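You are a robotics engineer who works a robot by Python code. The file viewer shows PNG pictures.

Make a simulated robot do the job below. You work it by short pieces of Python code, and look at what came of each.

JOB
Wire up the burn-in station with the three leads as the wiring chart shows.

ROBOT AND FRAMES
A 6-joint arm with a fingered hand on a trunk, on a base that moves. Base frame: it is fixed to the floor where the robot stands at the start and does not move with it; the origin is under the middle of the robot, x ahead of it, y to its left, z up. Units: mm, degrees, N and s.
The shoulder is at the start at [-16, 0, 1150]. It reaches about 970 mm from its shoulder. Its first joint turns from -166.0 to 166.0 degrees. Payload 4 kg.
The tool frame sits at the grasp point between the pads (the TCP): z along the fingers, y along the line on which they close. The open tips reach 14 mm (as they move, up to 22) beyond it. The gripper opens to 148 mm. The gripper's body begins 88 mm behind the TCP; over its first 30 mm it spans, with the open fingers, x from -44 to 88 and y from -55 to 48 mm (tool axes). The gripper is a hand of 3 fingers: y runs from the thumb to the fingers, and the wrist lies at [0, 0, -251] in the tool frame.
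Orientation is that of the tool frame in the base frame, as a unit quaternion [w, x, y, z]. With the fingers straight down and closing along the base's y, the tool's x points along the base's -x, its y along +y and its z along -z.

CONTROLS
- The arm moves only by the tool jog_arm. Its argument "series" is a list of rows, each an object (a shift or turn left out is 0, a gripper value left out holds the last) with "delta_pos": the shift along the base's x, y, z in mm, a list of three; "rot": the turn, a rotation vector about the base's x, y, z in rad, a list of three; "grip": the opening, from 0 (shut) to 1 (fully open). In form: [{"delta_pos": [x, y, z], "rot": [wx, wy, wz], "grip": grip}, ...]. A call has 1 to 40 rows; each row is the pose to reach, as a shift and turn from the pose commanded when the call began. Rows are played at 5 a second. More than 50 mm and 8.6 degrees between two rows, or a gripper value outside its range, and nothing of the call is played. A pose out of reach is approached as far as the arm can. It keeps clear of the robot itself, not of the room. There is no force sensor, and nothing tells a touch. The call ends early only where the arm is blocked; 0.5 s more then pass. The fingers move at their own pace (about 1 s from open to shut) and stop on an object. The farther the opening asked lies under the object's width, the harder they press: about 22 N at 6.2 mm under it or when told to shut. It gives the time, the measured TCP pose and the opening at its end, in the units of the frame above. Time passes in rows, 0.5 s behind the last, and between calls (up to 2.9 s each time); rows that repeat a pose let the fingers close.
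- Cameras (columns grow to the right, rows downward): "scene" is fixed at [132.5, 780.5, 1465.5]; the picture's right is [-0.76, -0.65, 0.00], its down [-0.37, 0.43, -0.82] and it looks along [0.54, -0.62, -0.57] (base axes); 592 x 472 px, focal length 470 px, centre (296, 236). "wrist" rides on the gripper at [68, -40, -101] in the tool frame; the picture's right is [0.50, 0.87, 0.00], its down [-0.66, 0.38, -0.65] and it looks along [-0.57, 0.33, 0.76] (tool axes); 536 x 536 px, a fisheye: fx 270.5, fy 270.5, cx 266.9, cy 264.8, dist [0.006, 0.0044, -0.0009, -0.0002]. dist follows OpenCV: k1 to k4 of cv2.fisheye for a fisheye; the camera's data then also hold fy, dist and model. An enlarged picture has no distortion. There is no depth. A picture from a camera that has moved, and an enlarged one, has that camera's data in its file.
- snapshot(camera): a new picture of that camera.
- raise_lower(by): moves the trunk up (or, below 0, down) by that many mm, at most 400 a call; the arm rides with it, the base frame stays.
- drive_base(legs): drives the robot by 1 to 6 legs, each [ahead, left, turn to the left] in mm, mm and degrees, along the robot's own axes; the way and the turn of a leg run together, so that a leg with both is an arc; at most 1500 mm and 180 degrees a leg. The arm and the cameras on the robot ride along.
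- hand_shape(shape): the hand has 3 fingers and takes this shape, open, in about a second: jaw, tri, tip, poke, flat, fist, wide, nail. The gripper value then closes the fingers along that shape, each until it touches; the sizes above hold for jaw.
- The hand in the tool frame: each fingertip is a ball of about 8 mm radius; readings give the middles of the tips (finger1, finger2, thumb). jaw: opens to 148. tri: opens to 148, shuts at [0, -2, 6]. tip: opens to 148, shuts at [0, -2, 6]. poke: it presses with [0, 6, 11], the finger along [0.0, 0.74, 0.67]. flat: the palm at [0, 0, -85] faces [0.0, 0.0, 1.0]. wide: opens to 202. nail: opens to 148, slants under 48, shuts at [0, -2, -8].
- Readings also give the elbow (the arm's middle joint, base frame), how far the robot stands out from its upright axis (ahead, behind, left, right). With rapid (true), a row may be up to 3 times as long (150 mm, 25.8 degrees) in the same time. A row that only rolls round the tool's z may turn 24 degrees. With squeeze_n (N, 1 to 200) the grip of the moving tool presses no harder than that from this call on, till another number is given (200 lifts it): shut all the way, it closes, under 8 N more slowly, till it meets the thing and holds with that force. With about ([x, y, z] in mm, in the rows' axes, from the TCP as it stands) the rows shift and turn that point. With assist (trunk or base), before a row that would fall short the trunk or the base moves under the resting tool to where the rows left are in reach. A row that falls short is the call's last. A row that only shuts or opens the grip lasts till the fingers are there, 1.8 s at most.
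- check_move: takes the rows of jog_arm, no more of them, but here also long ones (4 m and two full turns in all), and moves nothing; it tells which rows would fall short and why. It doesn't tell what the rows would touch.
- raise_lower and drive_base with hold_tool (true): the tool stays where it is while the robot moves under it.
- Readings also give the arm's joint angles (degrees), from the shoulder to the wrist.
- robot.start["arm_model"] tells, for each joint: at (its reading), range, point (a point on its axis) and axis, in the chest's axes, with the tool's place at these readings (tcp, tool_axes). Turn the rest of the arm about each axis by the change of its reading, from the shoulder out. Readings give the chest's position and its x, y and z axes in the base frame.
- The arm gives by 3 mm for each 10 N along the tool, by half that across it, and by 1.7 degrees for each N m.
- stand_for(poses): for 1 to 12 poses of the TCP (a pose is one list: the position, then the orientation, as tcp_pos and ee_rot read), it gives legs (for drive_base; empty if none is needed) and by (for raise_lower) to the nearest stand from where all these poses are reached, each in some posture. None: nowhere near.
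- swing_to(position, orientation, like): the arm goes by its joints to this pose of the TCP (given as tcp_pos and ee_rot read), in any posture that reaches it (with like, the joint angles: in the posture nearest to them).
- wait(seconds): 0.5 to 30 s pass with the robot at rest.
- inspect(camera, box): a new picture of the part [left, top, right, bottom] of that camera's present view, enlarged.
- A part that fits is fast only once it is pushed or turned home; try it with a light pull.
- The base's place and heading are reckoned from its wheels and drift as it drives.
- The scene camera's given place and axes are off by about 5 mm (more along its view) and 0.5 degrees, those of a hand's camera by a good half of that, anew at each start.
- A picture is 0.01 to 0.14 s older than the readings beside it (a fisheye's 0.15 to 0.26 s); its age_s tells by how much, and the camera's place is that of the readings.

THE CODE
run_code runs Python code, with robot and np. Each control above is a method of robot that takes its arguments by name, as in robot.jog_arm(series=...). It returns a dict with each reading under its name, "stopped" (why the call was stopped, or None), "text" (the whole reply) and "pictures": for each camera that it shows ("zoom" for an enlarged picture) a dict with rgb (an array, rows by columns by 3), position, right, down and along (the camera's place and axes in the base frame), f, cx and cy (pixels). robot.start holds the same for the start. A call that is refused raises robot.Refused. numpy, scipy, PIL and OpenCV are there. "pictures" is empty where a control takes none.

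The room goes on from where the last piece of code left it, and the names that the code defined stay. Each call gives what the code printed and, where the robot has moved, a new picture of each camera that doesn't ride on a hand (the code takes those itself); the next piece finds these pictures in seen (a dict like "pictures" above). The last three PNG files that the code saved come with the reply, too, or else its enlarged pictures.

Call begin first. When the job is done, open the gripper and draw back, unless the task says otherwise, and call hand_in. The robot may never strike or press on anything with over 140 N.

Request:
begin()

```text
The code runs in /workdir/runs/start0.
clock: 0.0
tcp_pos: [381.2, -137.6, 1136.1]
ee_rot: [0.0, 0.0, 1.0, 0.001]
width: 147.7
shape: jaw
fingertips: [[71.2, 41.0, 6.3], [-70.9, 42.1, 6.2], [0.6, -81.7, 5.7]]
joint angles: [20.3, 3.6, 0.0, 108.5, 2.3, 62.4, -111.3]
elbow: [80.0, -21.9, 1511.9]
trunk travel left (down, up): [-297.0, 20.0]
robot x, y, heading: [-2.3, -1.0, 0.1]
stands out: [465.0, 260.0, 344.0, 260.0]
chest position: [-46.2, -0.6, 1152.8]
chest axes: [[0.9947, 0.0, -0.1032], [0.0, 1.0, 0.0], [0.1032, 0.0, 0.9947]]
at 0 s; pictures: scene
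```

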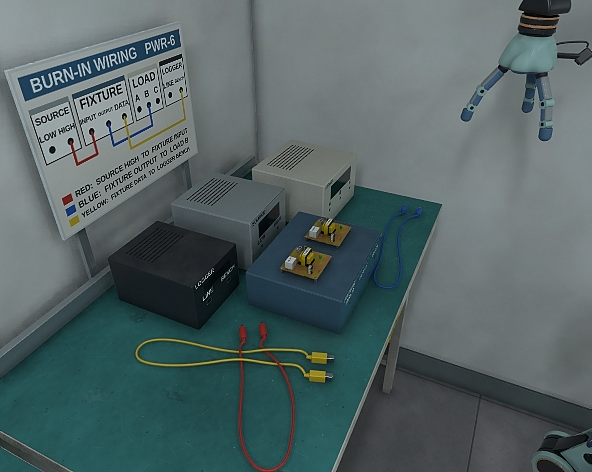

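```python
print({k:v for k,v in robot.start.items() if k not in('pictures',)})
from PIL import Image
def save(p,name):
    Image.fromarray(np.asarray(p['rgb']).astype(np.uint8)).save(name)
r=robot.inspect(camera='scene',box=[0,20,220,250]); save(r['pictures']['zoom'],'a.png'); print({k:v for k,v in r['pictures']['zoom'].items() if k!='rgb'}, r['pictures']['zoom']['rgb'].shape)
r=robot.inspect(camera='scene',box=[170,150,430,360]); save(r['pictures']['zoom'],'b.png')
r=robot.snapshot(camera='wrist'); save(r['pictures']['wrist'],'c.png'); print({k:v for k,v in r['pictures']['wrist'].items() if k!='rgb'})
```

```text
{'stopped': None, 'text': 'clock: 0.0\ntcp_pos: [381.2, -137.6, 1136.1]\nee_rot: [0.0, 0.0, 1.0, 0.001]\nwidth: 147.7\nshape: jaw\nfingertips: [[71.2, 41.0, 6.3], [-70.9, 42.1, 6.2], [0.6, -81.7, 5.7]]\njoint angles: [20.3, 3.6, 0.0, 108.5, 2.3, 62.4, -111.3]\nelbow: [80.0, -21.9, 1511.9]\ntrunk travel left (down, up): [-297.0, 20.0]\nrobot x, y, heading: [-2.3, -1.0, 0.1]\nstands out: [465.0, 260.0, 344.0, 260.0]\nchest position: [-46.2, -0.6, 1152.8]\nchest axes: [[0.9947, 0.0, -0.1032], [0.0, 1.0, 0.0], [0.1032, 0.0, 0.9947]]', 'clock': 0.0, 'tcp_pos': [381.2, -137.6, 1136.1], 'ee_rot': [0.0, 0.0, 1.0, 0.001], 'width': 147.7, 'shape': 'jaw', 'fingertips': [[71.2, 41.0, 6.3], [-70.9, 42.1, 6.2], [0.6, -81.7, 5.7]], 'joint angles': [20.3, 3.6, 0.0, 108.5, 2.3, 62.4, -111.3], 'elbow': [80.0, -21.9, 1511.9], 'trunk travel left (down, up)': [-297.0, 20.0], 'robot x, y, heading': [-2.3, -1.0, 0.1], 'stands out': [465.0, 260.0, 344.0, 260.0], 'chest position': [-46.2, -0.6, 1152.8], 'chest axes': [[0.9947, 0.0, -0.1032], [0.0, 1.0, 0.0], [0.1032, 0.0, 0.9947]], 'arm_model': {'at': [20.3, 3.61, 0.0, 108.48, 2.32, 62.36, -111.27], 'range': [[-164.0, 164.0], [-84.0,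 118.0], [0.0, 0.0], [2.0, 147.0], [-164.0, 164.0], [-115.0, 115.0], [-172.0, 172.0]], 'point': [[30.0, 0.0, -167.5], [30.0, 0.0, 0.0], [36.6, -2.5, 112.1], [87.7, -21.3, 371.3], [197.2, -61.8, 364.9], [401.5, -137.4, 276.5], [408.7, -137.4, 206.9]], 'axis': [[0.0, 0.0, -1.0], [0.3469, 0.9379, 0.0], [0.0, 0.0, 0.0], [0.3469, 0.9379, 0.0], [0.869, -0.3214, -0.3761], [0.3609, 0.9319, 0.0375], [0.1034, 0.0, -0.9946]], 'slides': [False, False, False, False, False, False, False], 'tcp': [427.4, -137.4, 27.2], 'tool_axes': [[-0.9946, 0.0, -0.1034], [0.0, 1.0, 0.0], [0.1034, 0.0, -0.9946]]}}
{'position': array([ 132.5,  780.5, 1465.5]), 'right': array([-0.7561, -0.6544,  0.    ]), 'down': array([-0.3706,  0.4281, -0.8242]), 'along': array([ 0.5394, -0.6232, -0.5662]), 'f': 964.7, 'cx': 607.4, 'cy': 443.3, 'age_s': 0.074} (472, 592, 3)
{'position': array([ 313.3, -176.9, 1237.2]), 'right': array([-4.997e-01,  8.662e-01, -1.000e-04]), 'down': array([0.6559, 0.3785, 0.6531]), 'along': array([ 0.5657,  0.3263, -0.7573]), 'f': 270.5, 'cx': 266.9, 'cy': 264.8, 'fy': 270.5, 'dist': array([ 0.006 ,  0.0044, -0.0009, -0.0002]), 'model': 'fisheye', 'age_s': 0.219}
at 0 s; pictures: a.png, b.png, c.png
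```

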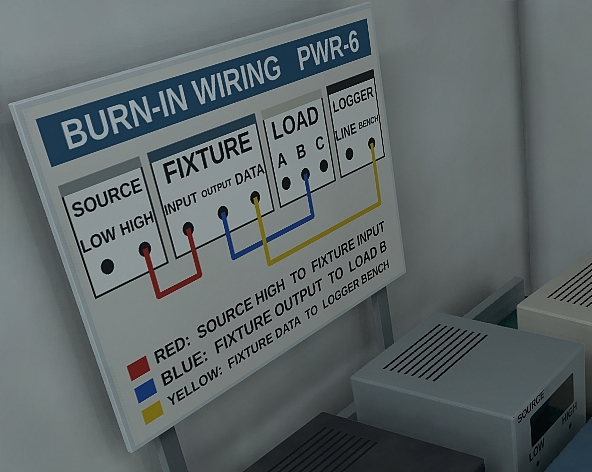

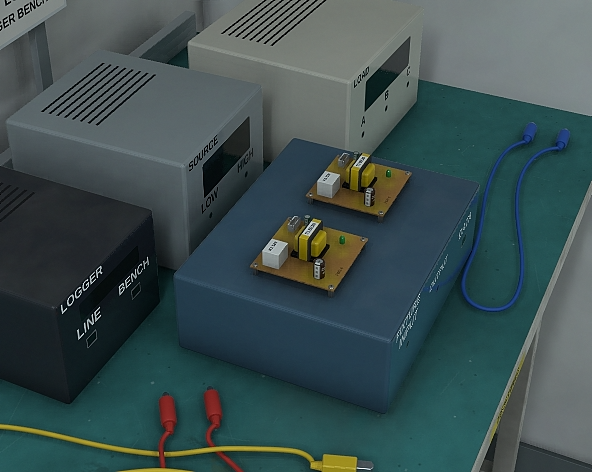

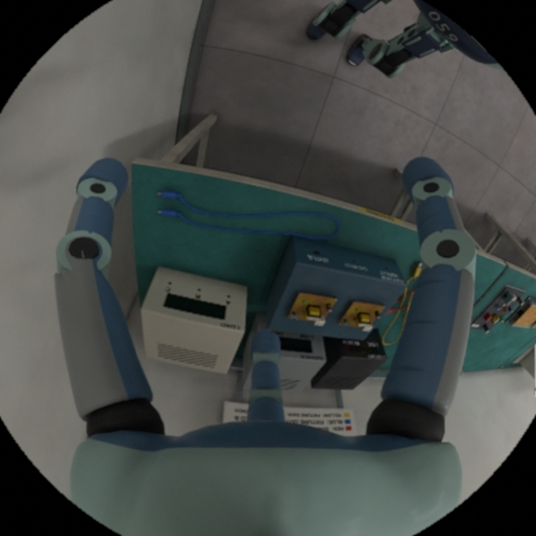

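```python
import cv2, json
from scipy.spatial.transform import Rotation as Rot
def ray(p,u,v):
    if p.get('model')=='fisheye':
        K=np.array([[p['f'],0,p['cx']],[0,p['fy'],p['cy']],[0,0,1.]])
        x=(u-p['cx'])/p['f']; y=(v-p['cy'])/p['fy']
        td=np.hypot(x,y); t=td; k=p['dist']
        for i in range(20):
            t=td/(1+k[0]*t**2+k[1]*t**4+k[2]*t**6+k[3]*t**8)
        s=np.sin(t)/max(td,1e-9)
        d=np.array([x*s,y*s,np.cos(t)])
    else:
        d=np.array([(u-p['cx'])/p['f'],(v-p['cy'])/p.get('fy',p['f']),1.])
    D=d[0]*np.array(p['right'])+d[1]*np.array(p['down'])+d[2]*np.array(p['along'])
    return np.array(p['position'],float),D/np.linalg.norm(D)
def proj(p,X):
    d=np.array(X,float)-p['position']
    x,y,z=d@p['right'],d@p['down'],d@p['along']
    if p.get('model')=='fisheye':
        r=np.hypot(x,y); t=np.arctan2(r,z); k=p['dist']
        td=t*(1+k[0]*t**2+k[1]*t**4+k[2]*t**6+k[3]*t**8)
        return np.array([p['cx']+p['f']*td*x/r,p['cy']+p['fy']*td*y/r])
    return np.array([p['cx']+p['f']*x/z,p['cy']+p.get('fy',p['f'])*y/z])
def onplane(p,u,v,val,ax=2):
    o,d=ray(p,u,v); return o+d*(val-o[ax])/d[ax]
def tri(obs):
    A=np.zeros((3,3));b=np.zeros(3);R=[]
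    for p,u,v in obs:
        o,d=ray(p,u,v); M=np.eye(3)-np.outer(d,d); A+=M;b+=M@o;R.append((o,M))
    X=np.linalg.solve(A,b)
    return X,[round(float(np.linalg.norm(M@(X-o))),2) for o,M in R]
np.set_printoptions(precision=2,suppress=True,linewidth=160)
P={}
def zoom(cam,box,name):
    r=robot.inspect(camera=cam,box=[int(round(b)) for b in box]); P[name]=r['pictures']['zoom']; save(P[name],name+'.png'); return P[name]
def snap(cam,name):
    r=robot.snapshot(camera=cam); P[name]=r['pictures'][cam]; save(P[name],name+'.png'); return P[name]
P['w0']=r['pictures']['wrist']; P['s0']=robot.start['pictures']['scene']
zoom('scene',[225,305,345,400],'z1')
zoom('scene',[360,190,450,262],'z2')
zoom('wrist',[135,150,425,400],'z3')
for a,b in [((442,204),(133,160)),((352,187),(140,330))]:
    print(tri([(P['s0'],*a),(P['w0'],*b)]))
```

```text
(array([ 548.32, -314.5 ,  809.9 ]), [6.82, 6.82])
(array([ 776.4 , -174.89,  904.38]), [54.86, 54.86])
at 0 s; pictures: z1.png, z2.png, z3.png
```

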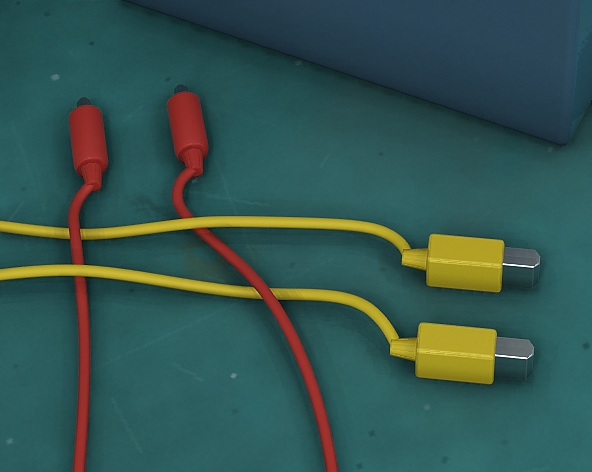

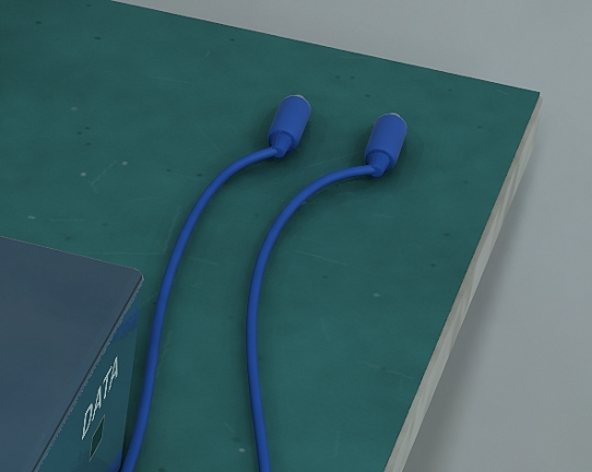

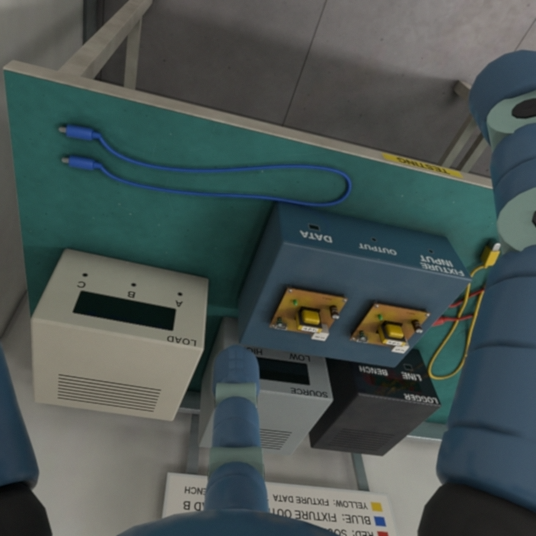

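```python
print(tri([(P['z2'],541,92),(P['z3'],4,69)]))
print(tri([(P['z2'],289,122),(P['z3'],82,163)]))
print(tri([(P['z2'],386,141),(P['z3'],79,132)]))
print('data',tri([(P['z2'],97,438),(P['z3'],314,227)]))
print('fix top corner',tri([(P['z2'],143,274),(P['z3'],283,243)]))
zoom('scene',[180,190,390,350],'z4')
zoom('scene',[0,200,592,472],'z5')
```

```text
(array([ 549.92, -313.58,  812.01]), [3.6, 3.6])
(array([ 612.52, -215.12,  817.29]), [3.68, 3.68])
(array([ 576.17, -228.83,  816.85]), [3.49, 3.49])
data (array([533.34,  54.85, 851.54]), [2.58, 2.58])
fix top corner (array([546.19,  14.82, 891.02]), [2.1, 2.1])
at 0 s; pictures: z4.png, z5.png
```

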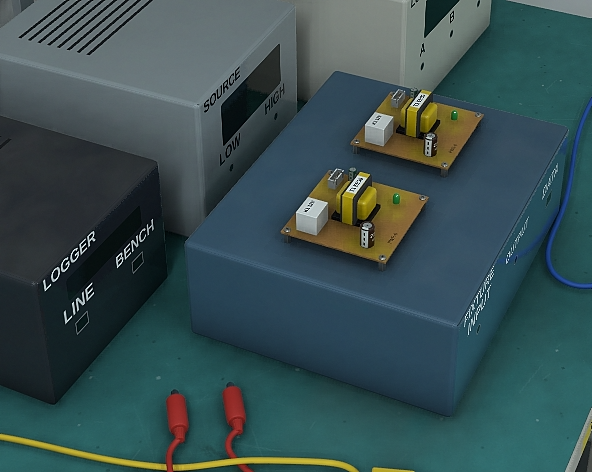

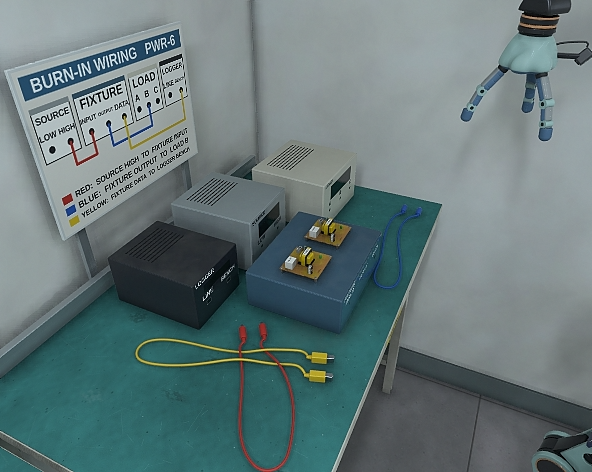

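```python
s=P['s0']
for n,(u,v) in dict(edge1=(442,204),edge2=(335,470),back=(2,372),back2=(108,283),
  fixFL=(340,333),fixBL=(248,304),logFL=(199,329),logFR=(238,284),logBL=(120,299),srcFL=(251,270),
  r1=(243,333),r2=(263,331),rloop=(268,470),y1=(319,357),y2=(317,376),yloop=(137,352),bloop=(385,288),b1=(404,211),b2=(418,213)).items():
    print(n,onplane(s,u,v,812))
z=P['z4']
for n,(u,v) in dict(fixFL=(457,325),fixFR=(569,129),fixBR=(334,71),fixBL=(185,244)).items(): print(n,onplane(z,u,v,891))
def ortho(p,z,x0,x1,y0,y1,sc=1.0):
    # image up = +x , left = +y
    H=int((x1-x0)*sc);W=int((y1-y0)*sc)
    X,Y=np.meshgrid(x1-(np.arange(H)+.5)/sc,y1-(np.arange(W)+.5)/sc,indexing='ij')
    d=np.stack([X,Y,np.full_like(X,z)],-1)-p['position']
    x,y,zz=d@p['right'],d@p['down'],d@p['along']
    if p.get('model')=='fisheye':
        r=np.hypot(x,y); t=np.arctan2(r,zz); k=p['dist']
        td=t*(1+k[0]*t**2+k[1]*t**4+k[2]*t**6+k[3]*t**8)
        u=p['cx']+p['f']*td*x/r; v=p['cy']+p['fy']*td*y/r
    else:
        u=p['cx']+p['f']*x/zz; v=p['cy']+p['f']*y/zz
    return cv2.remap(np.asarray(p['rgb']).astype(np.uint8),u.astype(np.float32),v.astype(np.float32),cv2.INTER_CUBIC)
im=ortho(s,812,300,1150,-400,800,0.8)
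for x in range(300,1150,100):
    cv2.line(im,(0,int((1150-x)*.8)),(im.shape[1],int((1150-x)*.8)),(255,255,255),1); cv2.putText(im,str(x),(0,int((1150-x)*.8)-2),0,.4,(255,255,0))
for y in range(-400,800,100):
    cv2.line(im,(int((800-y)*.8),0),(int((800-y)*.8),im.shape[0]),(255,255,255),1); cv2.putText(im,str(y),(int((800-y)*.8)+2,12),0,.4,(255,255,0))
Image.fromarray(im).save('map.png')
```

```text
edge1 [ 555.02 -315.61  812.  ]
edge2 [328.06 469.7  812.  ]
back [867.55 707.33 812.  ]
back2 [943.3 459.4 812. ]
fixFL [480.58 251.39 812.  ]
fixBL [669.28 309.07 812.  ]
logFL [689.98 418.93 812.  ]
logFR [730.22 279.34 812.  ]
logBL [878.86 470.65 812.  ]
srcFL [743.36 227.47 812.  ]
r1 [619.05 371.24 812.  ]
r2 [594.1  342.83 812.  ]
rloop [400.18 532.12 812.  ]
y1 [474.23 322.89 812.  ]
y2 [450.74 357.85 812.  ]
yloop [730.05 528.95 812.  ]
bloop [485.67  84.88 812.  ]
b1 [ 614.65 -215.71  812.  ]
b2 [ 581.5  -231.02  812.  ]
fixFL [481.3  251.07 891.  ]
fixFR [548.    13.81 891.  ]
fixBR [741.7  67.8 891. ]
fixBL [671.14 307.29 891.  ]
at 0 s; pictures: map.png
```

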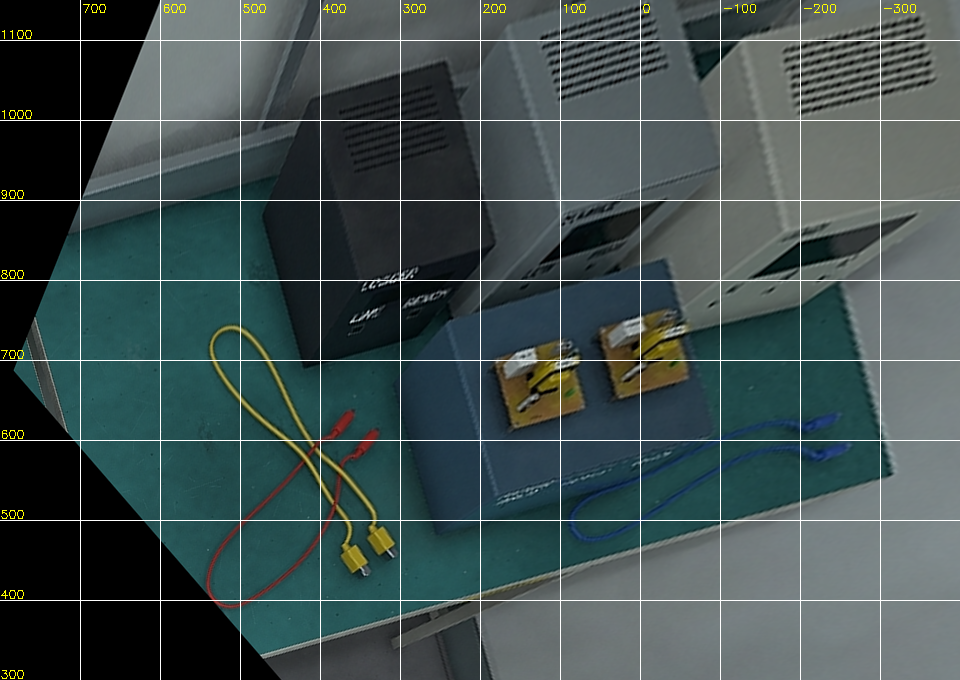

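```python
th=np.radians(16.0)
A=np.array([np.cos(th),np.sin(th),0]);B=np.array([-np.sin(th),np.cos(th),0]);Z=np.array([0,0,1.])
RB=np.stack([A,B,Z],1)
def tb(X): return RB.T@np.array(X,float)
def fb(X): return RB@np.array(X,float)
def ona(p,u,v,a):
    o,d=ray(p,u,v); o=tb(o);d=tb(d); return o+d*(a-o[0])/d[0]
z=P['z4']
for n,(u,v) in dict(fixFL=(457,325),fixFR=(569,129),fixBR=(334,71),fixBL=(185,244)).items(): print(n,tb(onplane(z,u,v,891)))
for n,(u,v) in dict(fixFL=(451,417),fixBL=(191,332),logFL=(53,405),logFR=(167,275),loadFR=(490,23)).items(): print(n,tb(onplane(z,u,v,812)))
for n,(u,v) in dict(high=(275,116),low=(231,167),srcTL=(198,107),bench=(138,260),line=(82,322),logTL=(38,283),logTR=(157,162),A=(422,65),B=(452,35)).items(): print(n,ona(z,u,v,778))
zoom('scene',[235,195,305,265],'z6')
zoom('scene',[185,255,255,315],'z7')
zoom('wrist',[240,310,390,400],'z8')
```

```text
fixFL [531.86 108.68 891.  ]
fixFR [ 530.58 -137.78  891.  ]
fixBR [ 731.65 -139.27  891.  ]
fixBL [729.85 110.4  891.  ]
fixFL [530.21 112.06 812.  ]
fixBL [728.93 112.93 812.  ]
logFL [777.66 214.72 812.  ]
logFR [776.83  65.61 812.  ]
loadFR [ 681.92 -405.53  812.  ]
high [ 778.   -120.38  844.76]
low [778.   -41.46 842.78]
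srcTL [778.     3.07 926.76]
bench [778.    99.34 851.68]
line [778.   171.81 851.46]
logTL [778.   209.63 915.76]
logTR [778.    63.77 915.65]
A [ 778.   -476.8   699.24]
B [ 778.   -574.07  686.82]
at 0 s; pictures: z6.png, z7.png, z8.png
```

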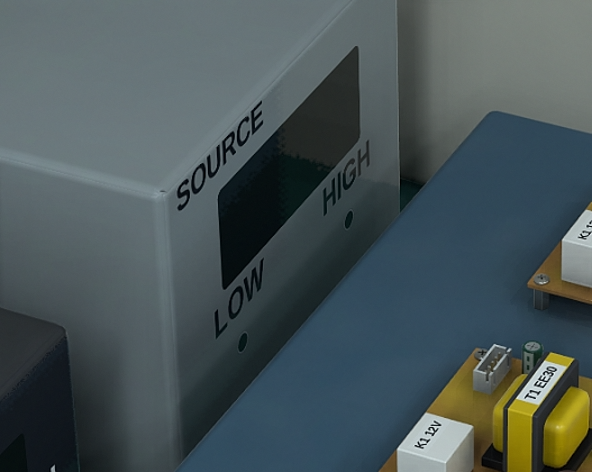

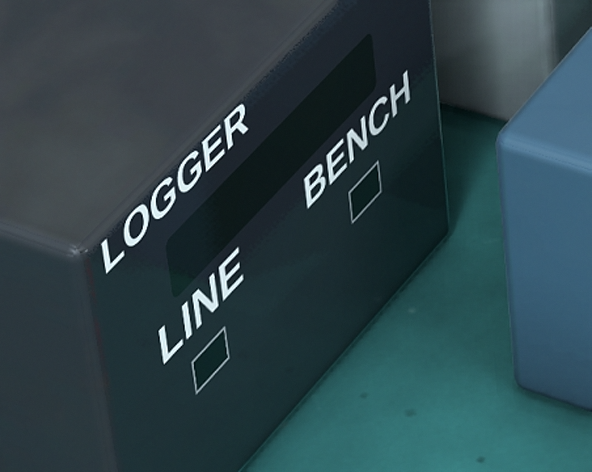

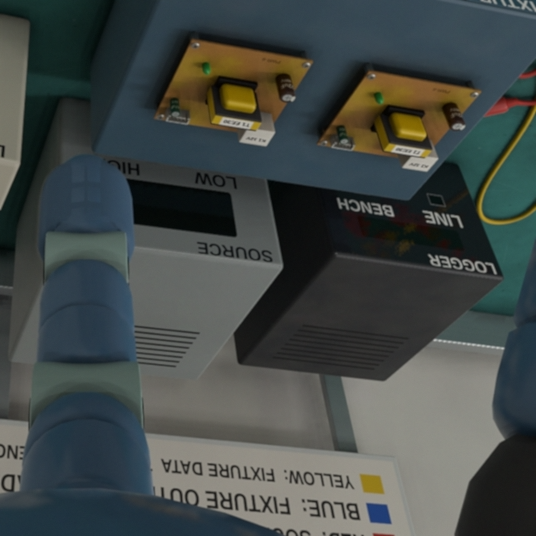

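```python
S={}
def upd(r):
    S['r']=r; S['p']=np.array(r['tcp_pos'],float); q=r['ee_rot']; S['R']=Rot.from_quat([q[1],q[2],q[3],q[0]]).as_matrix(); return r
def show(r=None):
    r=r or S['r']
    Rb=RB.T@S['R']
    print('t',r['clock'],'tcp(b)',tb(S['p']),'x',Rb[:,0],'z',Rb[:,2],'w',r['width'],'stop',r['stopped'],'J',r['joint angles'])
upd(robot.start)
def ori(yaw=0,tilt=0,roll=0):
    # bench frame: fingers down, tool x = -a ; tilt>0: fingers lean toward +a (hand leans back); roll about a; yaw about z applied last
    R0=np.array([[-1,0,0],[0,1,0],[0,0,-1.]])
    return RB@Rot.from_euler('z',yaw,degrees=True).as_matrix()@Rot.from_euler('x',roll,degrees=True).as_matrix()@Rot.from_euler('y',-tilt,degrees=True).as_matrix()@R0
def rows_to(p0,R0,p1,R1,step=40,astep=7.5,grip=None):
    d=p1-p0; w=Rot.from_matrix(R1@R0.T).as_rotvec()
    n=max(1,int(np.ceil(np.linalg.norm(d)/step)),int(np.ceil(np.degrees(np.linalg.norm(w))/astep)))
    out=[]
    for i in range(1,n+1):
        row={'delta_pos':(d*i/n).tolist(),'rot':(w*i/n).tolist()}
        if grip is not None: row['grip']=grip
        out.append(row)
    return out
def go(pb=None,R=None,step=40,astep=7.5,grip=None,hold=1,quiet=False,**kw):
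    p1=S['p'] if pb is None else fb(pb); R1=S['R'] if R is None else R
    rows=rows_to(S['p'],S['R'],p1,R1,step,astep,grip)
    rows+= [rows[-1]]*hold
    assert len(rows)<=40,len(rows)
    r=upd(robot.jog_arm(series=rows,**kw))
    if not quiet or r['stopped']: show()
    return r
r=upd(robot.drive_base(legs=[[0,0,16],[70,-50,0]])); print(r['text']); show()
go([480,-100,1130],ori())
print(S['r']['text'])
snap('wrist','w1')
```

```text
clock: 2.4
tcp_pos: [486.1, -52.7, 1135.9]
ee_rot: [0.0, -0.141, 0.99, 0.0]
width: 147.7
shape: jaw
fingertips: [[71.2, 41.0, 6.3], [-70.9, 42.1, 6.2], [0.6, -81.7, 5.7]]
joint angles: [20.3, 3.6, 0.0, 108.5, 2.3, 62.4, -111.3]
elbow: [166.2, -25.9, 1511.0]
trunk travel left (down, up): [-297.0, 20.0]
robot x, y, heading: [81.6, -26.4, 16.2]
stands out: [466.0, 260.0, 343.0, 260.0]
chest position: [38.4, -40.0, 1154.4]
chest axes: [[0.9549, 0.2783, -0.1038], [-0.2798, 0.9601, 0.0004], [0.0997, 0.0287, 0.9946]]
t 2.4 tcp(b) [ 452.74 -184.65 1135.9 ] x [-1. -0.  0.] z [ 0.  0. -1.] w 147.7 stop None J [20.3, 3.6, 0.0, 108.5, 2.3, 62.4, -111.3]
t 3.3 tcp(b) [ 480.64 -100.06 1131.3 ] x [-1. -0.  0.] z [-0. -0. -1.] w 147.7 stop None J [7.5, 4.6, 0.0, 107.5, 0.6, 62.0, -97.7]
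clock: 3.3
tcp_pos: [489.6, 36.3, 1131.3]
ee_rot: [0.0, -0.141, 0.99, -0.002]
width: 147.7
shape: jaw
fingertips: [[71.2, 41.0, 6.3], [-70.9, 42.1, 6.2], [0.6, -81.7, 5.7]]
joint angles: [7.5, 4.6, 0.0, 107.5, 0.6, 62.0, -97.7]
elbow: [170.5, -12.0, 1511.9]
joints allow a turn about the tool's z of: [270.0, -70.0]
trunk travel left (down, up): [-297.0, 20.0]
robot x, y, heading: [81.9, -26.5, 16.2]
stands out: [492.0, 260.0, 344.0, 260.0]
chest position: [38.0, -39.5, 1154.3]
chest axes: [[0.9549, 0.2782, -0.1033], [-0.2798, 0.9601, -0.0003], [0.0991, 0.0292, 0.9946]]
at 3 s; pictures: scene, w1.png
```

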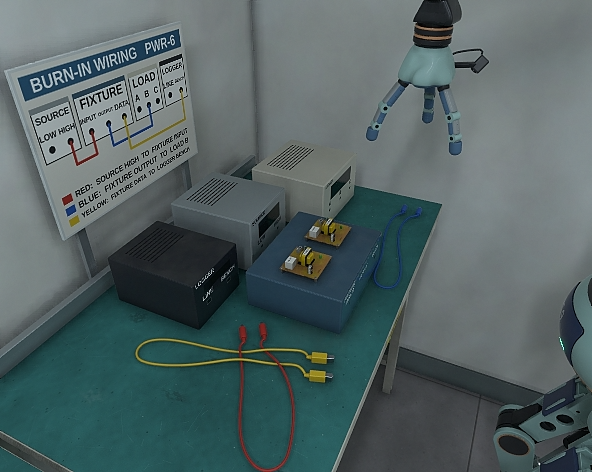

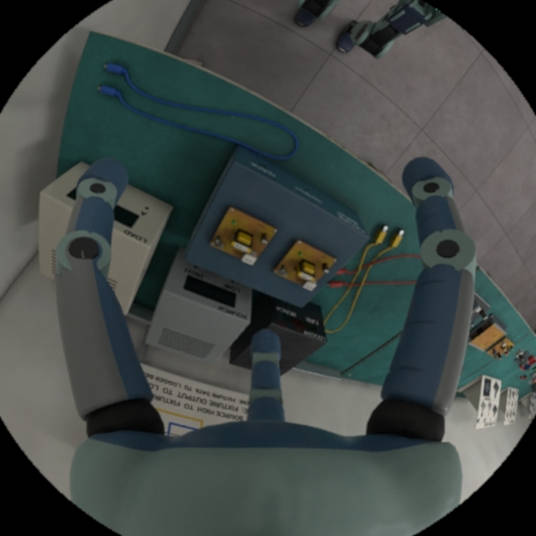

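```python
def zat(X,half,name,cam='wrist'):
    r=robot.snapshot(camera=cam); p=r['pictures'][cam]; P[name+'_full']=p
    u,v=proj(p,fb(X)); H,W=p['rgb'].shape[:2]
    hx=half*(W/H if cam=='scene' else 1)
    u=np.clip(u,hx,W-hx); v=np.clip(v,half,H-half)
    return zoom(cam,[u-hx,v-half,u+hx,v+half],name)
go([680,-180,1070],ori())
snap('wrist','w2')
zat([750,-90,870],110,'z9')
go([680,120,1070],ori())
snap('wrist','w3')
```

```text
t 5.1 tcp(b) [ 678.69 -179.94 1067.8 ] x [-1.  0.  0.] z [-0.    0.01 -1.  ] w 147.7 stop None J [12.7, 40.5, 0.0, 60.2, 1.7, 73.6, -102.7]
t 7.1 tcp(b) [ 681.05  121.07 1071.4 ] x [-1. -0. -0.] z [ 0. -0. -1.] w 147.7 stop None J [-15.5, 42.6, 0.0, 56.0, -1.9, 75.7, -74.1]
at 7 s; pictures: scene, w2.png, z9.png, w3.png
```

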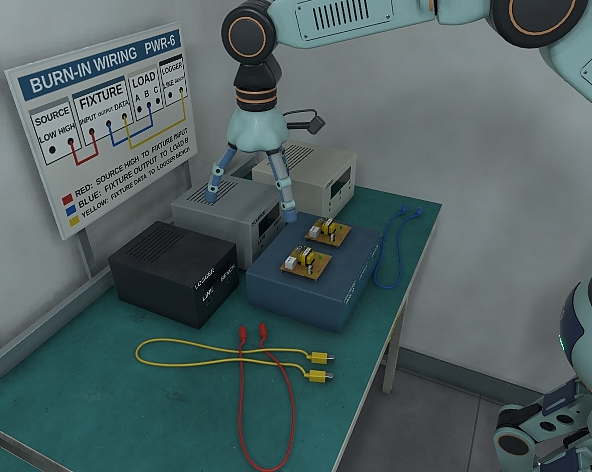

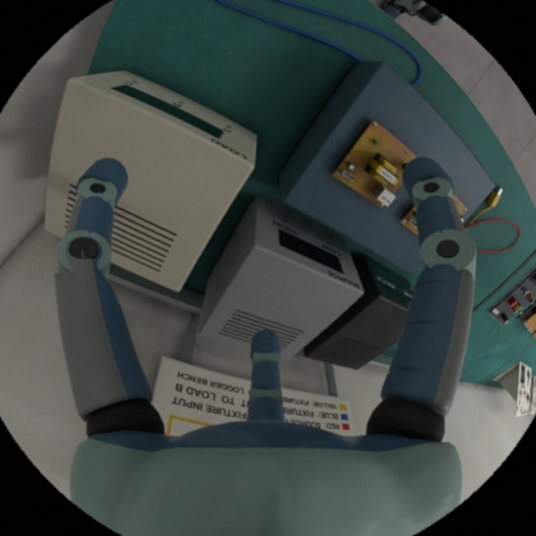

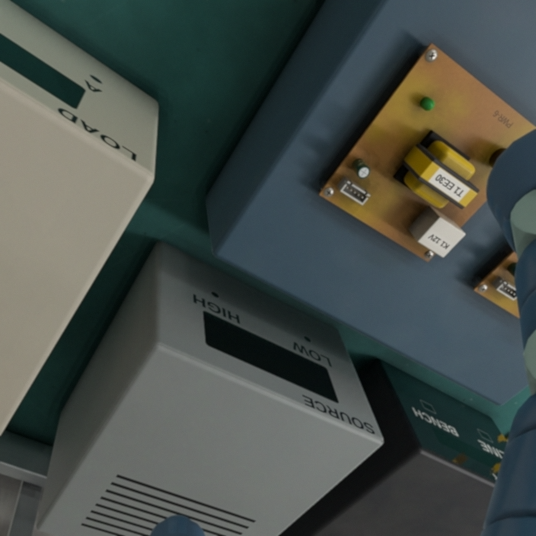

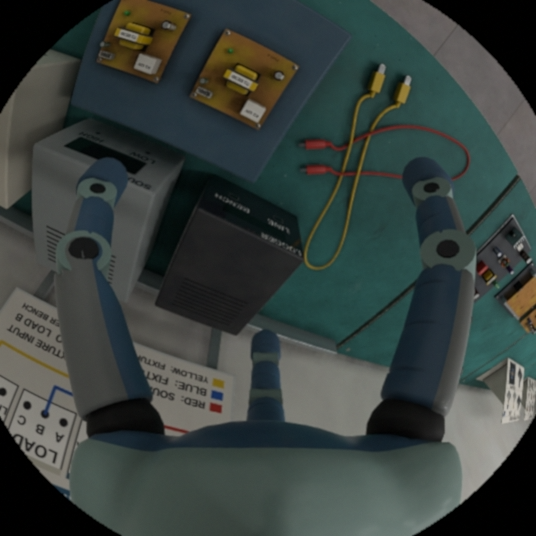

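```python
def T(*obs):
    X,e=tri([(P[n],u,v) for n,u,v in obs]); return tb(X),e
print('high',T(('z9',215,294),('z6',349,220)))
print('low',T(('z9',307,339),('z6',242,342)))
print('bench',T(('z9',428,407),('z7',365,192)))
print('srcTL',T(('z9',383,442),('z6',163,191)))
print('fixBR',T(('z9',214,254),('z6',495,111)))
print('fixBL',T(('z9',499,405),('z7',500,136)))
print('fixBL',T(('z9',499,405),('w3',255,181)))
print('srcTL',T(('z9',383,442),('w3',185,155)))
print('A',T(('z9',96,78),('z4',422,65)))
zat([660,200,815],75,'z10')
zat([760,100,850],60,'z11')
zat([550,200,815],40,'z12')
```

```text
high (array([ 766.43, -102.96,  856.66]), [1.8, 1.8])
low (array([766.33, -24.52, 855.42]), [1.94, 1.94])
bench (array([772.85, 104.99, 853.81]), [2.02, 2.02])
srcTL (array([766.75,  17.17, 938.17]), [2.84, 2.84])
fixBR (array([ 724.66, -132.18,  896.04]), [1.18, 1.18])
fixBL (array([727.59, 109.59, 890.99]), [2.13, 2.13])
fixBL (array([733.01, 131.8 , 870.74]), [0.67, 0.67])
srcTL (array([753.66,  41.01, 907.29]), [25.96, 25.96])
A (array([ 685.21, -225.2 ,  861.1 ]), [0.74, 0.74])
at 7 s; pictures: z10.png, z11.png, z12.png
```

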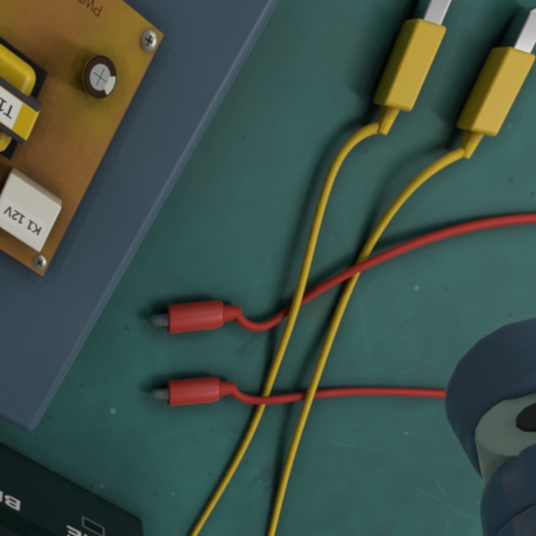

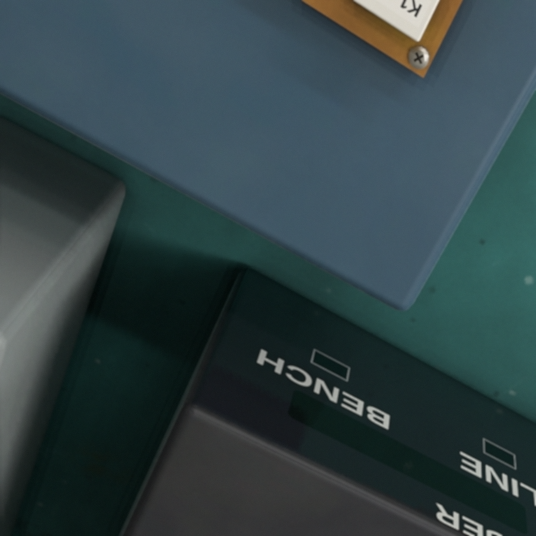

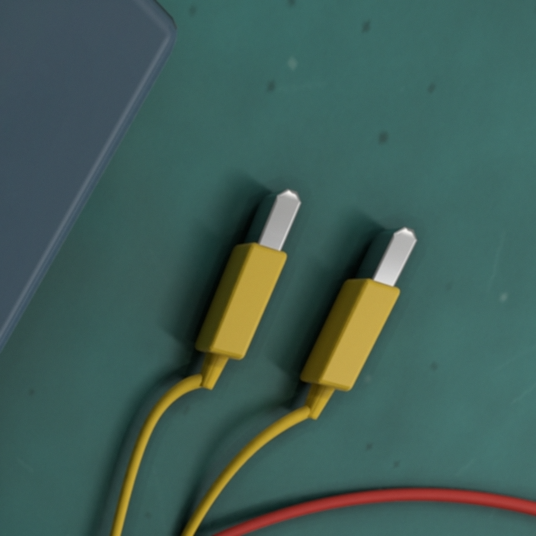

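```python
go([500,150,1050],ori())
def grip(g,n=1,**kw):
    r=upd(robot.jog_arm(series=[{'grip':float(g)}]*n,**kw)); return r
ims=[]
for sh in ['jaw','tri','tip','nail']:
    upd(robot.hand_shape(shape=sh))
    for w in [60,40,25,14,0]:
        r=grip(w/148,2); print(sh,w,r['width'],r['fingertips'])
        if w==14:
            a=zat(tb(S['p'])+[0,0,35],45,'h_'+sh,'scene'); b=zoom('wrist',[187,170,347,330],'hw_'+sh)
            ims.append(np.hstack([cv2.resize(a['rgb'],(500,400)),cv2.resize(b['rgb'],(400,400))]))
Image.fromarray(np.vstack(ims[:2]).astype(np.uint8)).save('m1.png');Image.fromarray(np.vstack(ims[2:]).astype(np.uint8)).save('m2.png')
snap('wrist','w4')
```

```text
t 8.8 tcp(b) [ 498.62  149.14 1049.9 ] x [-1.    0.01  0.  ] z [-0.  0. -1.] w 147.7 stop None J [-24.6, 18.7, 0.0, 102.6, -2.8, 53.4, -63.3]
jaw 60 60.0 [[32.7, 18.6, 5.1], [-32.4, 18.3, 5.9], [0.3, -37.8, 6.9]]
jaw 40 38.9 [[24.4, 14.1, 6.5], [-23.9, 14.2, 6.8], [-0.1, -27.6, 6.4]]
jaw 25 24.5 [[14.5, 9.5, 5.0], [-16.0, 8.9, 4.6], [0.2, -19.2, 5.8]]
jaw 14 14.1 [[8.4, 3.5, 3.0], [-9.2, 6.0, 3.7], [0.3, -11.5, 4.8]]
jaw 0 0.0 [[4.7, 4.0, 6.6], [-5.3, 4.5, 6.1], [0.0, -5.3, 6.3]]
tri 60 58.8 [[32.3, 19.2, 5.7], [-32.1, 19.7, 6.1], [0.0, -37.6, 6.1]]
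tri 40 40.1 [[24.7, 13.3, 5.6], [-23.5, 13.6, 5.9], [-0.4, -27.6, 5.4]]
tri 25 25.2 [[13.3, 7.0, 3.7], [-12.5, 6.9, 4.1], [0.2, -17.3, 3.8]]
tri 14 13.5 [[13.3, 7.0, 5.3], [-12.0, 6.8, 5.0], [0.3, -14.5, 6.8]]
tri 0 0.0 [[4.9, 3.1, 6.4], [-4.4, 2.8, 6.5], [0.6, -5.8, 5.6]]
tip 60 58.9 [[32.1, 17.8, 5.7], [-31.8, 19.0, 5.6], [0.6, -38.4, 6.5]]
tip 40 38.7 [[23.6, 15.0, 5.7], [-23.8, 12.4, 4.9], [-0.5, -27.3, 6.2]]
tip 25 25.4 [[16.0, 9.7, 5.2], [-17.0, 10.5, 5.0], [0.0, -20.4, 6.4]]
tip 14 13.7 [[13.1, 6.8, 5.7], [-13.5, 7.2, 5.6], [0.2, -15.0, 6.1]]
tip 0 0.0 [[5.8, 3.4, 4.6], [-5.1, 3.1, 5.7], [-0.7, -6.4, 4.9]]
nail 60 58.1 [[28.9, 16.7, -2.7], [-29.2, 16.3, -1.9], [-0.3, -35.1, -1.2]]
nail 40 39.0 [[23.7, 13.2, -7.8], [-23.3, 12.8, -8.7], [0.2, -28.2, -8.0]]
nail 25 23.8 [[16.5, 10.0, -8.5], [-17.9, 10.2, -8.3], [-0.5, -21.3, -7.9]]
nail 14 13.7 [[12.4, 6.6, -8.0], [-13.0, 7.1, -7.7], [-0.6, -15.5, -8.2]]
nail 0 0.0 [[6.4, 4.5, -8.1], [-5.4, 5.2, -8.4], [-0.1, -4.4, -7.6]]
at 41 s; pictures: scene, m1.png, m2.png, w4.png
```

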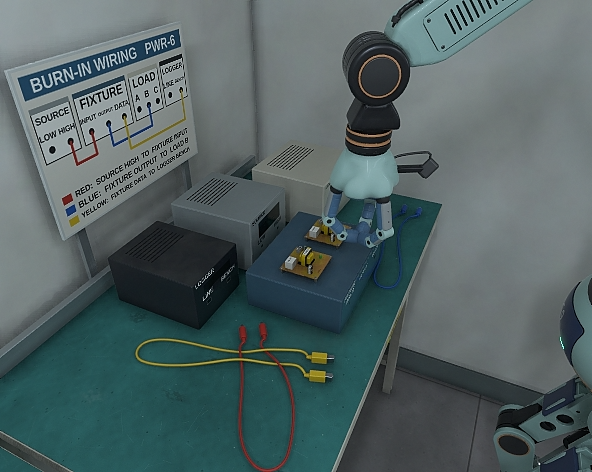

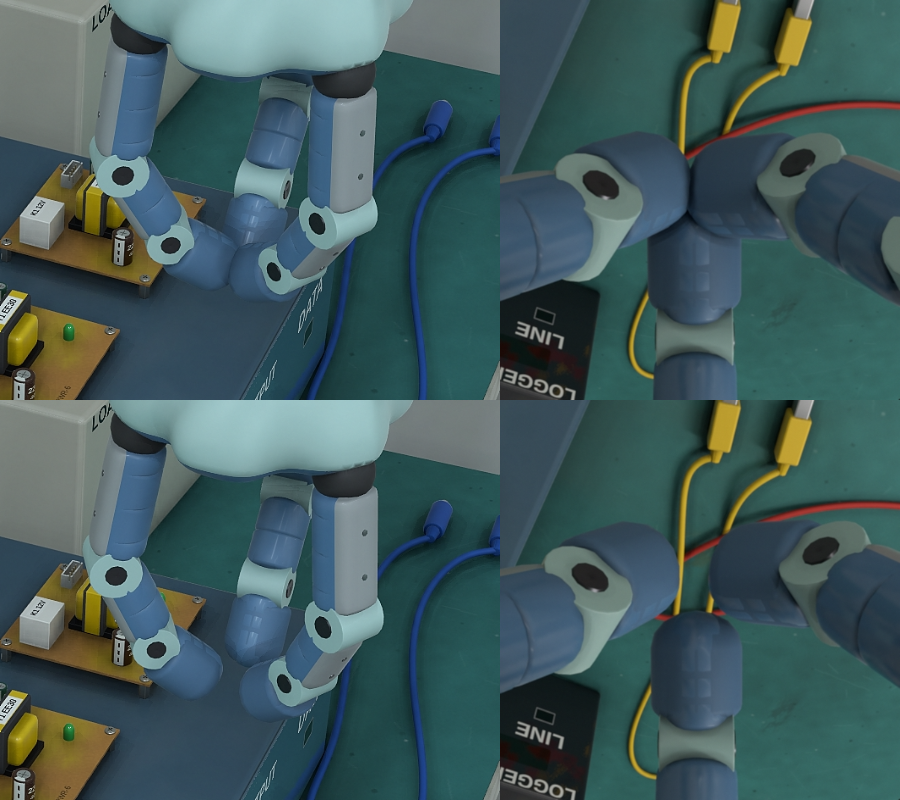

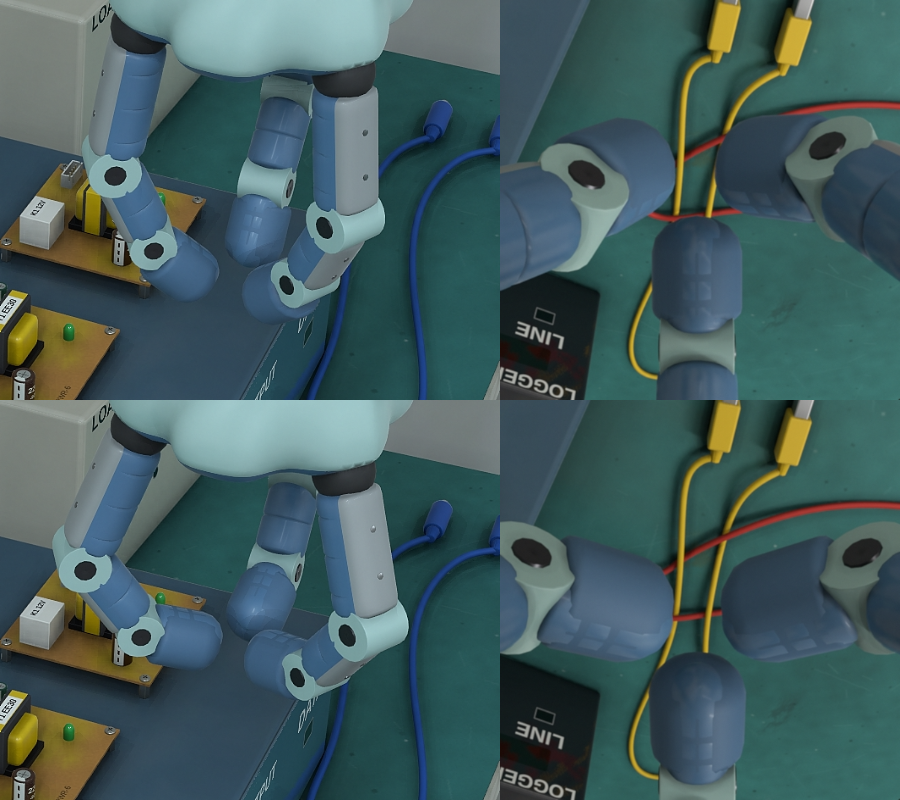

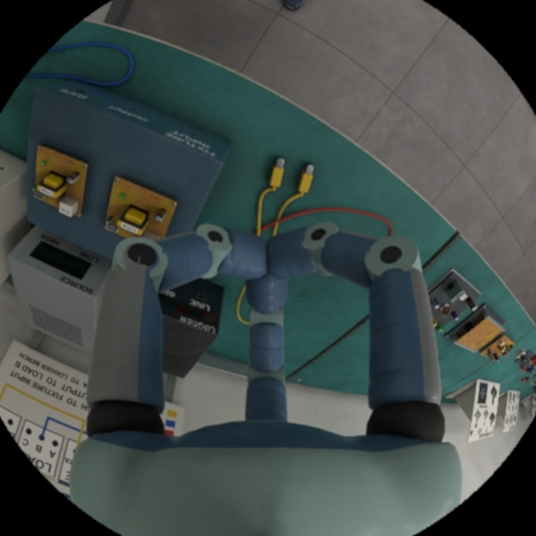

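```python
upd(robot.hand_shape(shape='jaw'))
def campose(cpos_b,R):
    # tcp (bench) for given camera position
    return np.array(cpos_b)-RB.T@R@np.array([68,-40,-101.])
R=ori(yaw=-30)
go([600,250,960],R)
zat([680,180,818],45,'r1')
zat([545,200,818],45,'y1')
go([520,270,900],ori(yaw=-30))
zat([545,200,818],50,'y2')
```

```text
t 43.5 tcp(b) [599.79 251.62 959.2 ] x [-0.87  0.5  -0.  ] z [ 0.01  0.   -1.  ] w 147.7 stop None J [-28.9, 44.5, 0.0, 72.7, -3.6, 57.4, -29.1]
t 44.5 tcp(b) [520.69 268.9  899.7 ] x [-0.87  0.5  -0.  ] z [ 0. -0. -1.] w 147.7 stop None J [-34.2, 42.4, 0.0, 89.4, -5.1, 43.5, -22.0]
at 45 s; pictures: scene, r1.png, y1.png, y2.png
```

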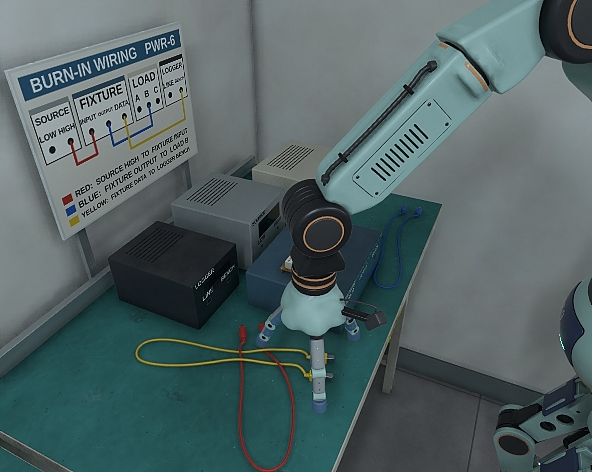

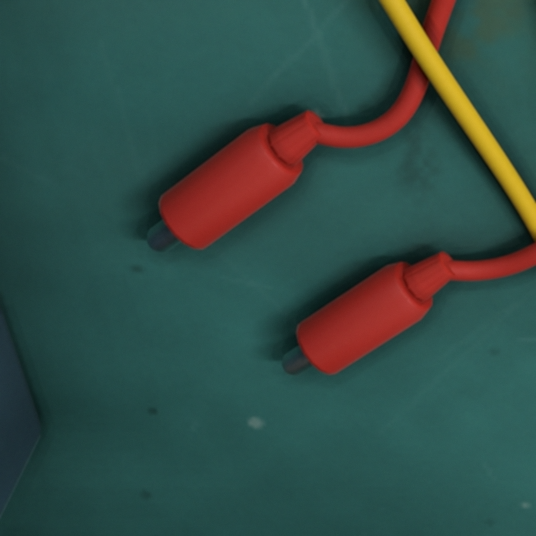

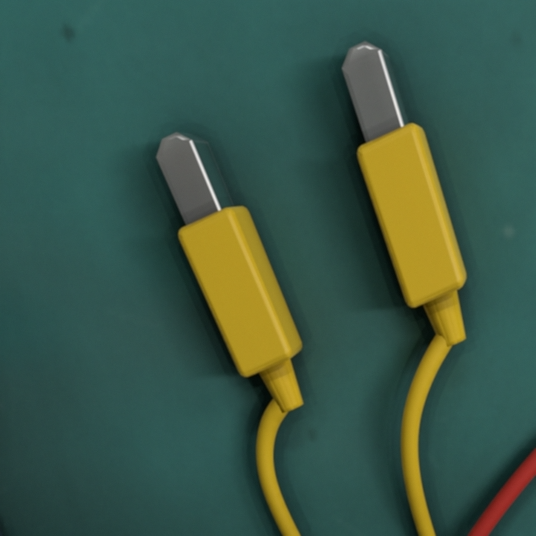

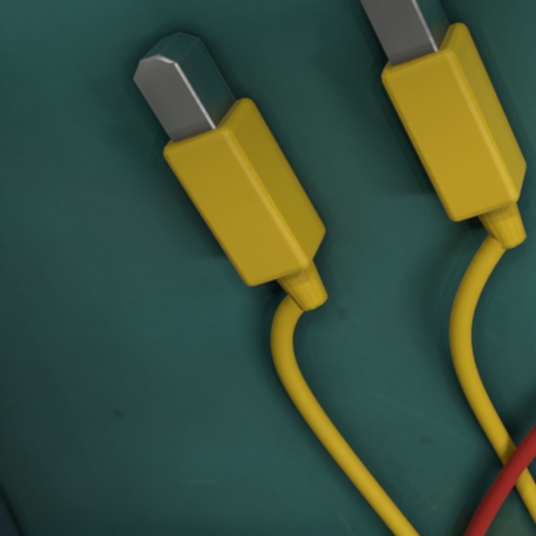

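```python
for a,b in [((178,232),(163,149)),((222,208),(217,128)),((288,358),(311,265)),((243,377),(249,287)),((244,207),(247,98)),((301,346),(326,231)),((186,225),(171,141)),((219,209),(215,128)),((176,133),(160,56)),((293,409),(317,305))]:
    print(T(('y1',*a),('y2',*b)))
for u,v in [(316,349),(350,366),(346,381),(311,364)]: print('bench',ona(P['z11'],u,v,773))
for u,v in [(349,194),(380,161),(381,192),(352,224)]: print('bench s',ona(P['z7'],u,v,773))
for u,v in [(152,241),(160,203),(200,249),(268,125),(301,167),(318,128),(148,232),(160,251)]: print('red',tb(onplane(P['r1'],u,v,819)))
go([400,-20,930],ori(yaw=-30,tilt=10))
zat([531,-15,850],95,'f1')
zat([531,-95,850],25,'f2')
zat([531,65,850],25,'f3')
```

```text
(array([532.55, 170.13, 787.15]), [0.54, 0.54])
(array([528.38, 181.19, 787.57]), [0.63, 0.63])
(array([556.92, 191.25, 785.43]), [1.17, 1.17])
(array([560.22, 179.66, 788.56]), [0.58, 0.58])
(array([528.55, 182.59, 772.96]), [0.47, 0.47])
(array([555.83, 191.98, 773.24]), [0.77, 0.77])
(array([531.28, 171.96, 786.65]), [0.39, 0.39])
(array([528.62, 180.44, 786.92]), [0.75, 0.75])
(array([516.01, 173.73, 786.07]), [0.79, 0.79])
(array([568.28, 189.51, 781.49]), [0.84, 0.84])
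bench [773.   115.51 847.01]
bench [773.   128.59 846.56]
bench [773.   128.16 858.18]
bench [773.   115.08 858.81]
bench s [773.   114.36 861.69]
bench s [773.    99.39 861.38]
bench s [773.   100.34 851.77]
bench s [773.   114.46 851.84]
red [669.64 156.25 819.  ]
red [661.32 159.58 819.  ]
red [671.45 165.15 819.  ]
red [645.26 182.68 819.  ]
red [653.78 187.39 819.  ]
red [645.87 191.68 819.  ]
red [667.64 155.92 819.  ]
red [671.88 157.31 819.  ]
t 46.7 tcp(b) [401.31 -20.09 930.4 ] x [-0.85  0.49 -0.17] z [ 0.15 -0.09 -0.98] w 147.7 stop None J [-8.9, 13.6, 0.0, 140.7, -30.8, 14.1, -21.5]
at 47 s; pictures: scene, f1.png, f2.png, f3.png
```

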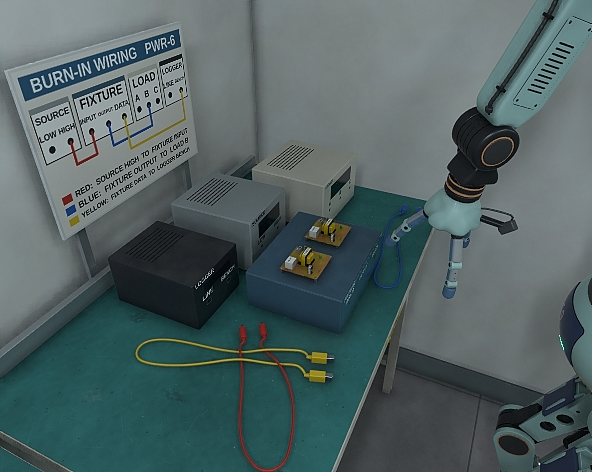

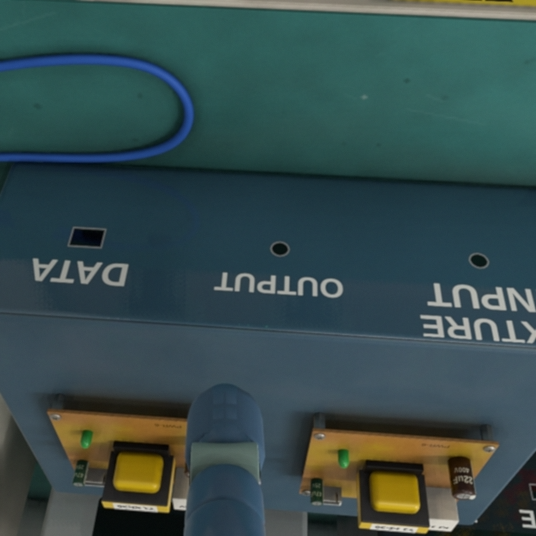

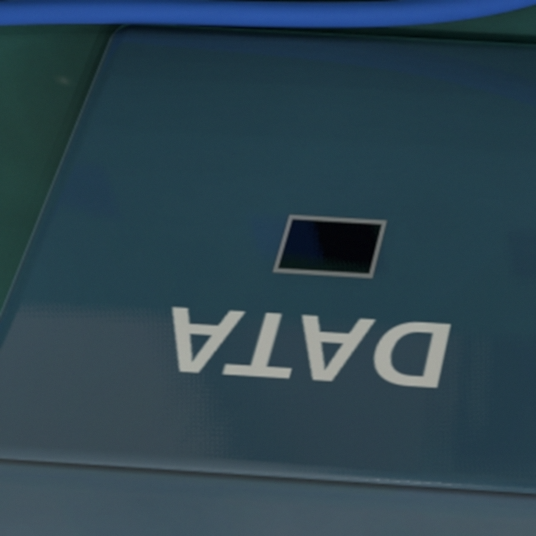

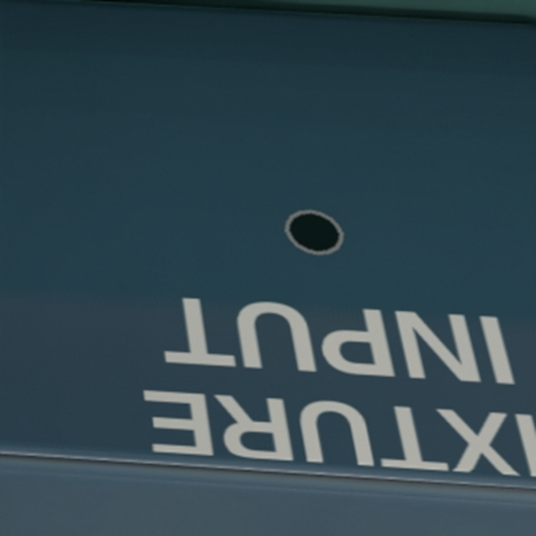

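```python
for n in ['y1','y1_full','y2','y2_full']: print(n,{k:v for k,v in P[n].items() if k!='rgb'})
for n,(u,v) in [('y1',(178,232)),('y2',(163,149))]:
    o,d=ray(P[n],u,v); print(n,tb(o),tb(d),proj(P[n+'_full'],o+200*d))
print(T(('y1',178,232),('z1',504,238)),T(('y2',163,149),('z1',504,238)),T(('z12',258,243),('z1',504,238)),T(('z12',258,243),('y1',178,232)))
save(P['y1_full'],'a.png');save(P['y2_full'],'b.png')
```

```text
y1 {'position': array([ 431.9,  382.9, 1061.1]), 'right': array([-0.27,  0.96,  0.  ]), 'down': array([0.72, 0.21, 0.66]), 'along': array([ 0.63,  0.18, -0.75]), 'f': 944.6, 'cx': 528.9, 'cy': 988.0, 'age_s': 0.215}
y1_full {'position': array([ 431.9,  382.9, 1061.1]), 'right': array([-0.27,  0.96,  0.  ]), 'down': array([0.72, 0.21, 0.66]), 'along': array([ 0.63,  0.18, -0.75]), 'f': 270.5, 'cx': 266.9, 'cy': 264.8, 'fy': 270.5, 'dist': array([ 0.01,  0.  , -0.  , -0.  ]), 'model': 'fisheye', 'age_s': 0.215}
y2 {'position': array([ 350.1,  380.4, 1000.6]), 'right': array([-0.27,  0.96, -0.01]), 'down': array([0.73, 0.21, 0.65]), 'along': array([ 0.63,  0.18, -0.76]), 'f': 1207.0, 'cx': 692.1, 'cy': 533.0, 'age_s': 0.215}
y2_full {'position': array([ 350.1,  380.4, 1000.6]), 'right': array([-0.27,  0.96, -0.01]), 'down': array([0.73, 0.21, 0.65]), 'along': array([ 0.63,  0.18, -0.76]), 'f': 270.5, 'cx': 266.9, 'cy': 264.8, 'fy': 270.5, 'dist': array([ 0.01,  0.  , -0.  , -0.  ]), 'model': 'fisheye', 'age_s': 0.215}
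y1 [ 520.71  249.02 1061.1 ] [ 0.04 -0.28 -0.96] [184.21  86.68]
y2 [ 441.39  269.16 1000.6 ] [ 0.36 -0.39 -0.85] [158.05 185.77]
(array([529.73, 182.5 , 832.75]), [0.75, 0.75]) (array([521.41, 187.61, 832.68]), [7.92, 7.92]) (array([532.69, 185.98, 834.68]), [4.72, 4.72]) (array([533.84, 185.65, 836.72]), [3.96, 3.96])
at 47 s; pictures: a.png, b.png
```

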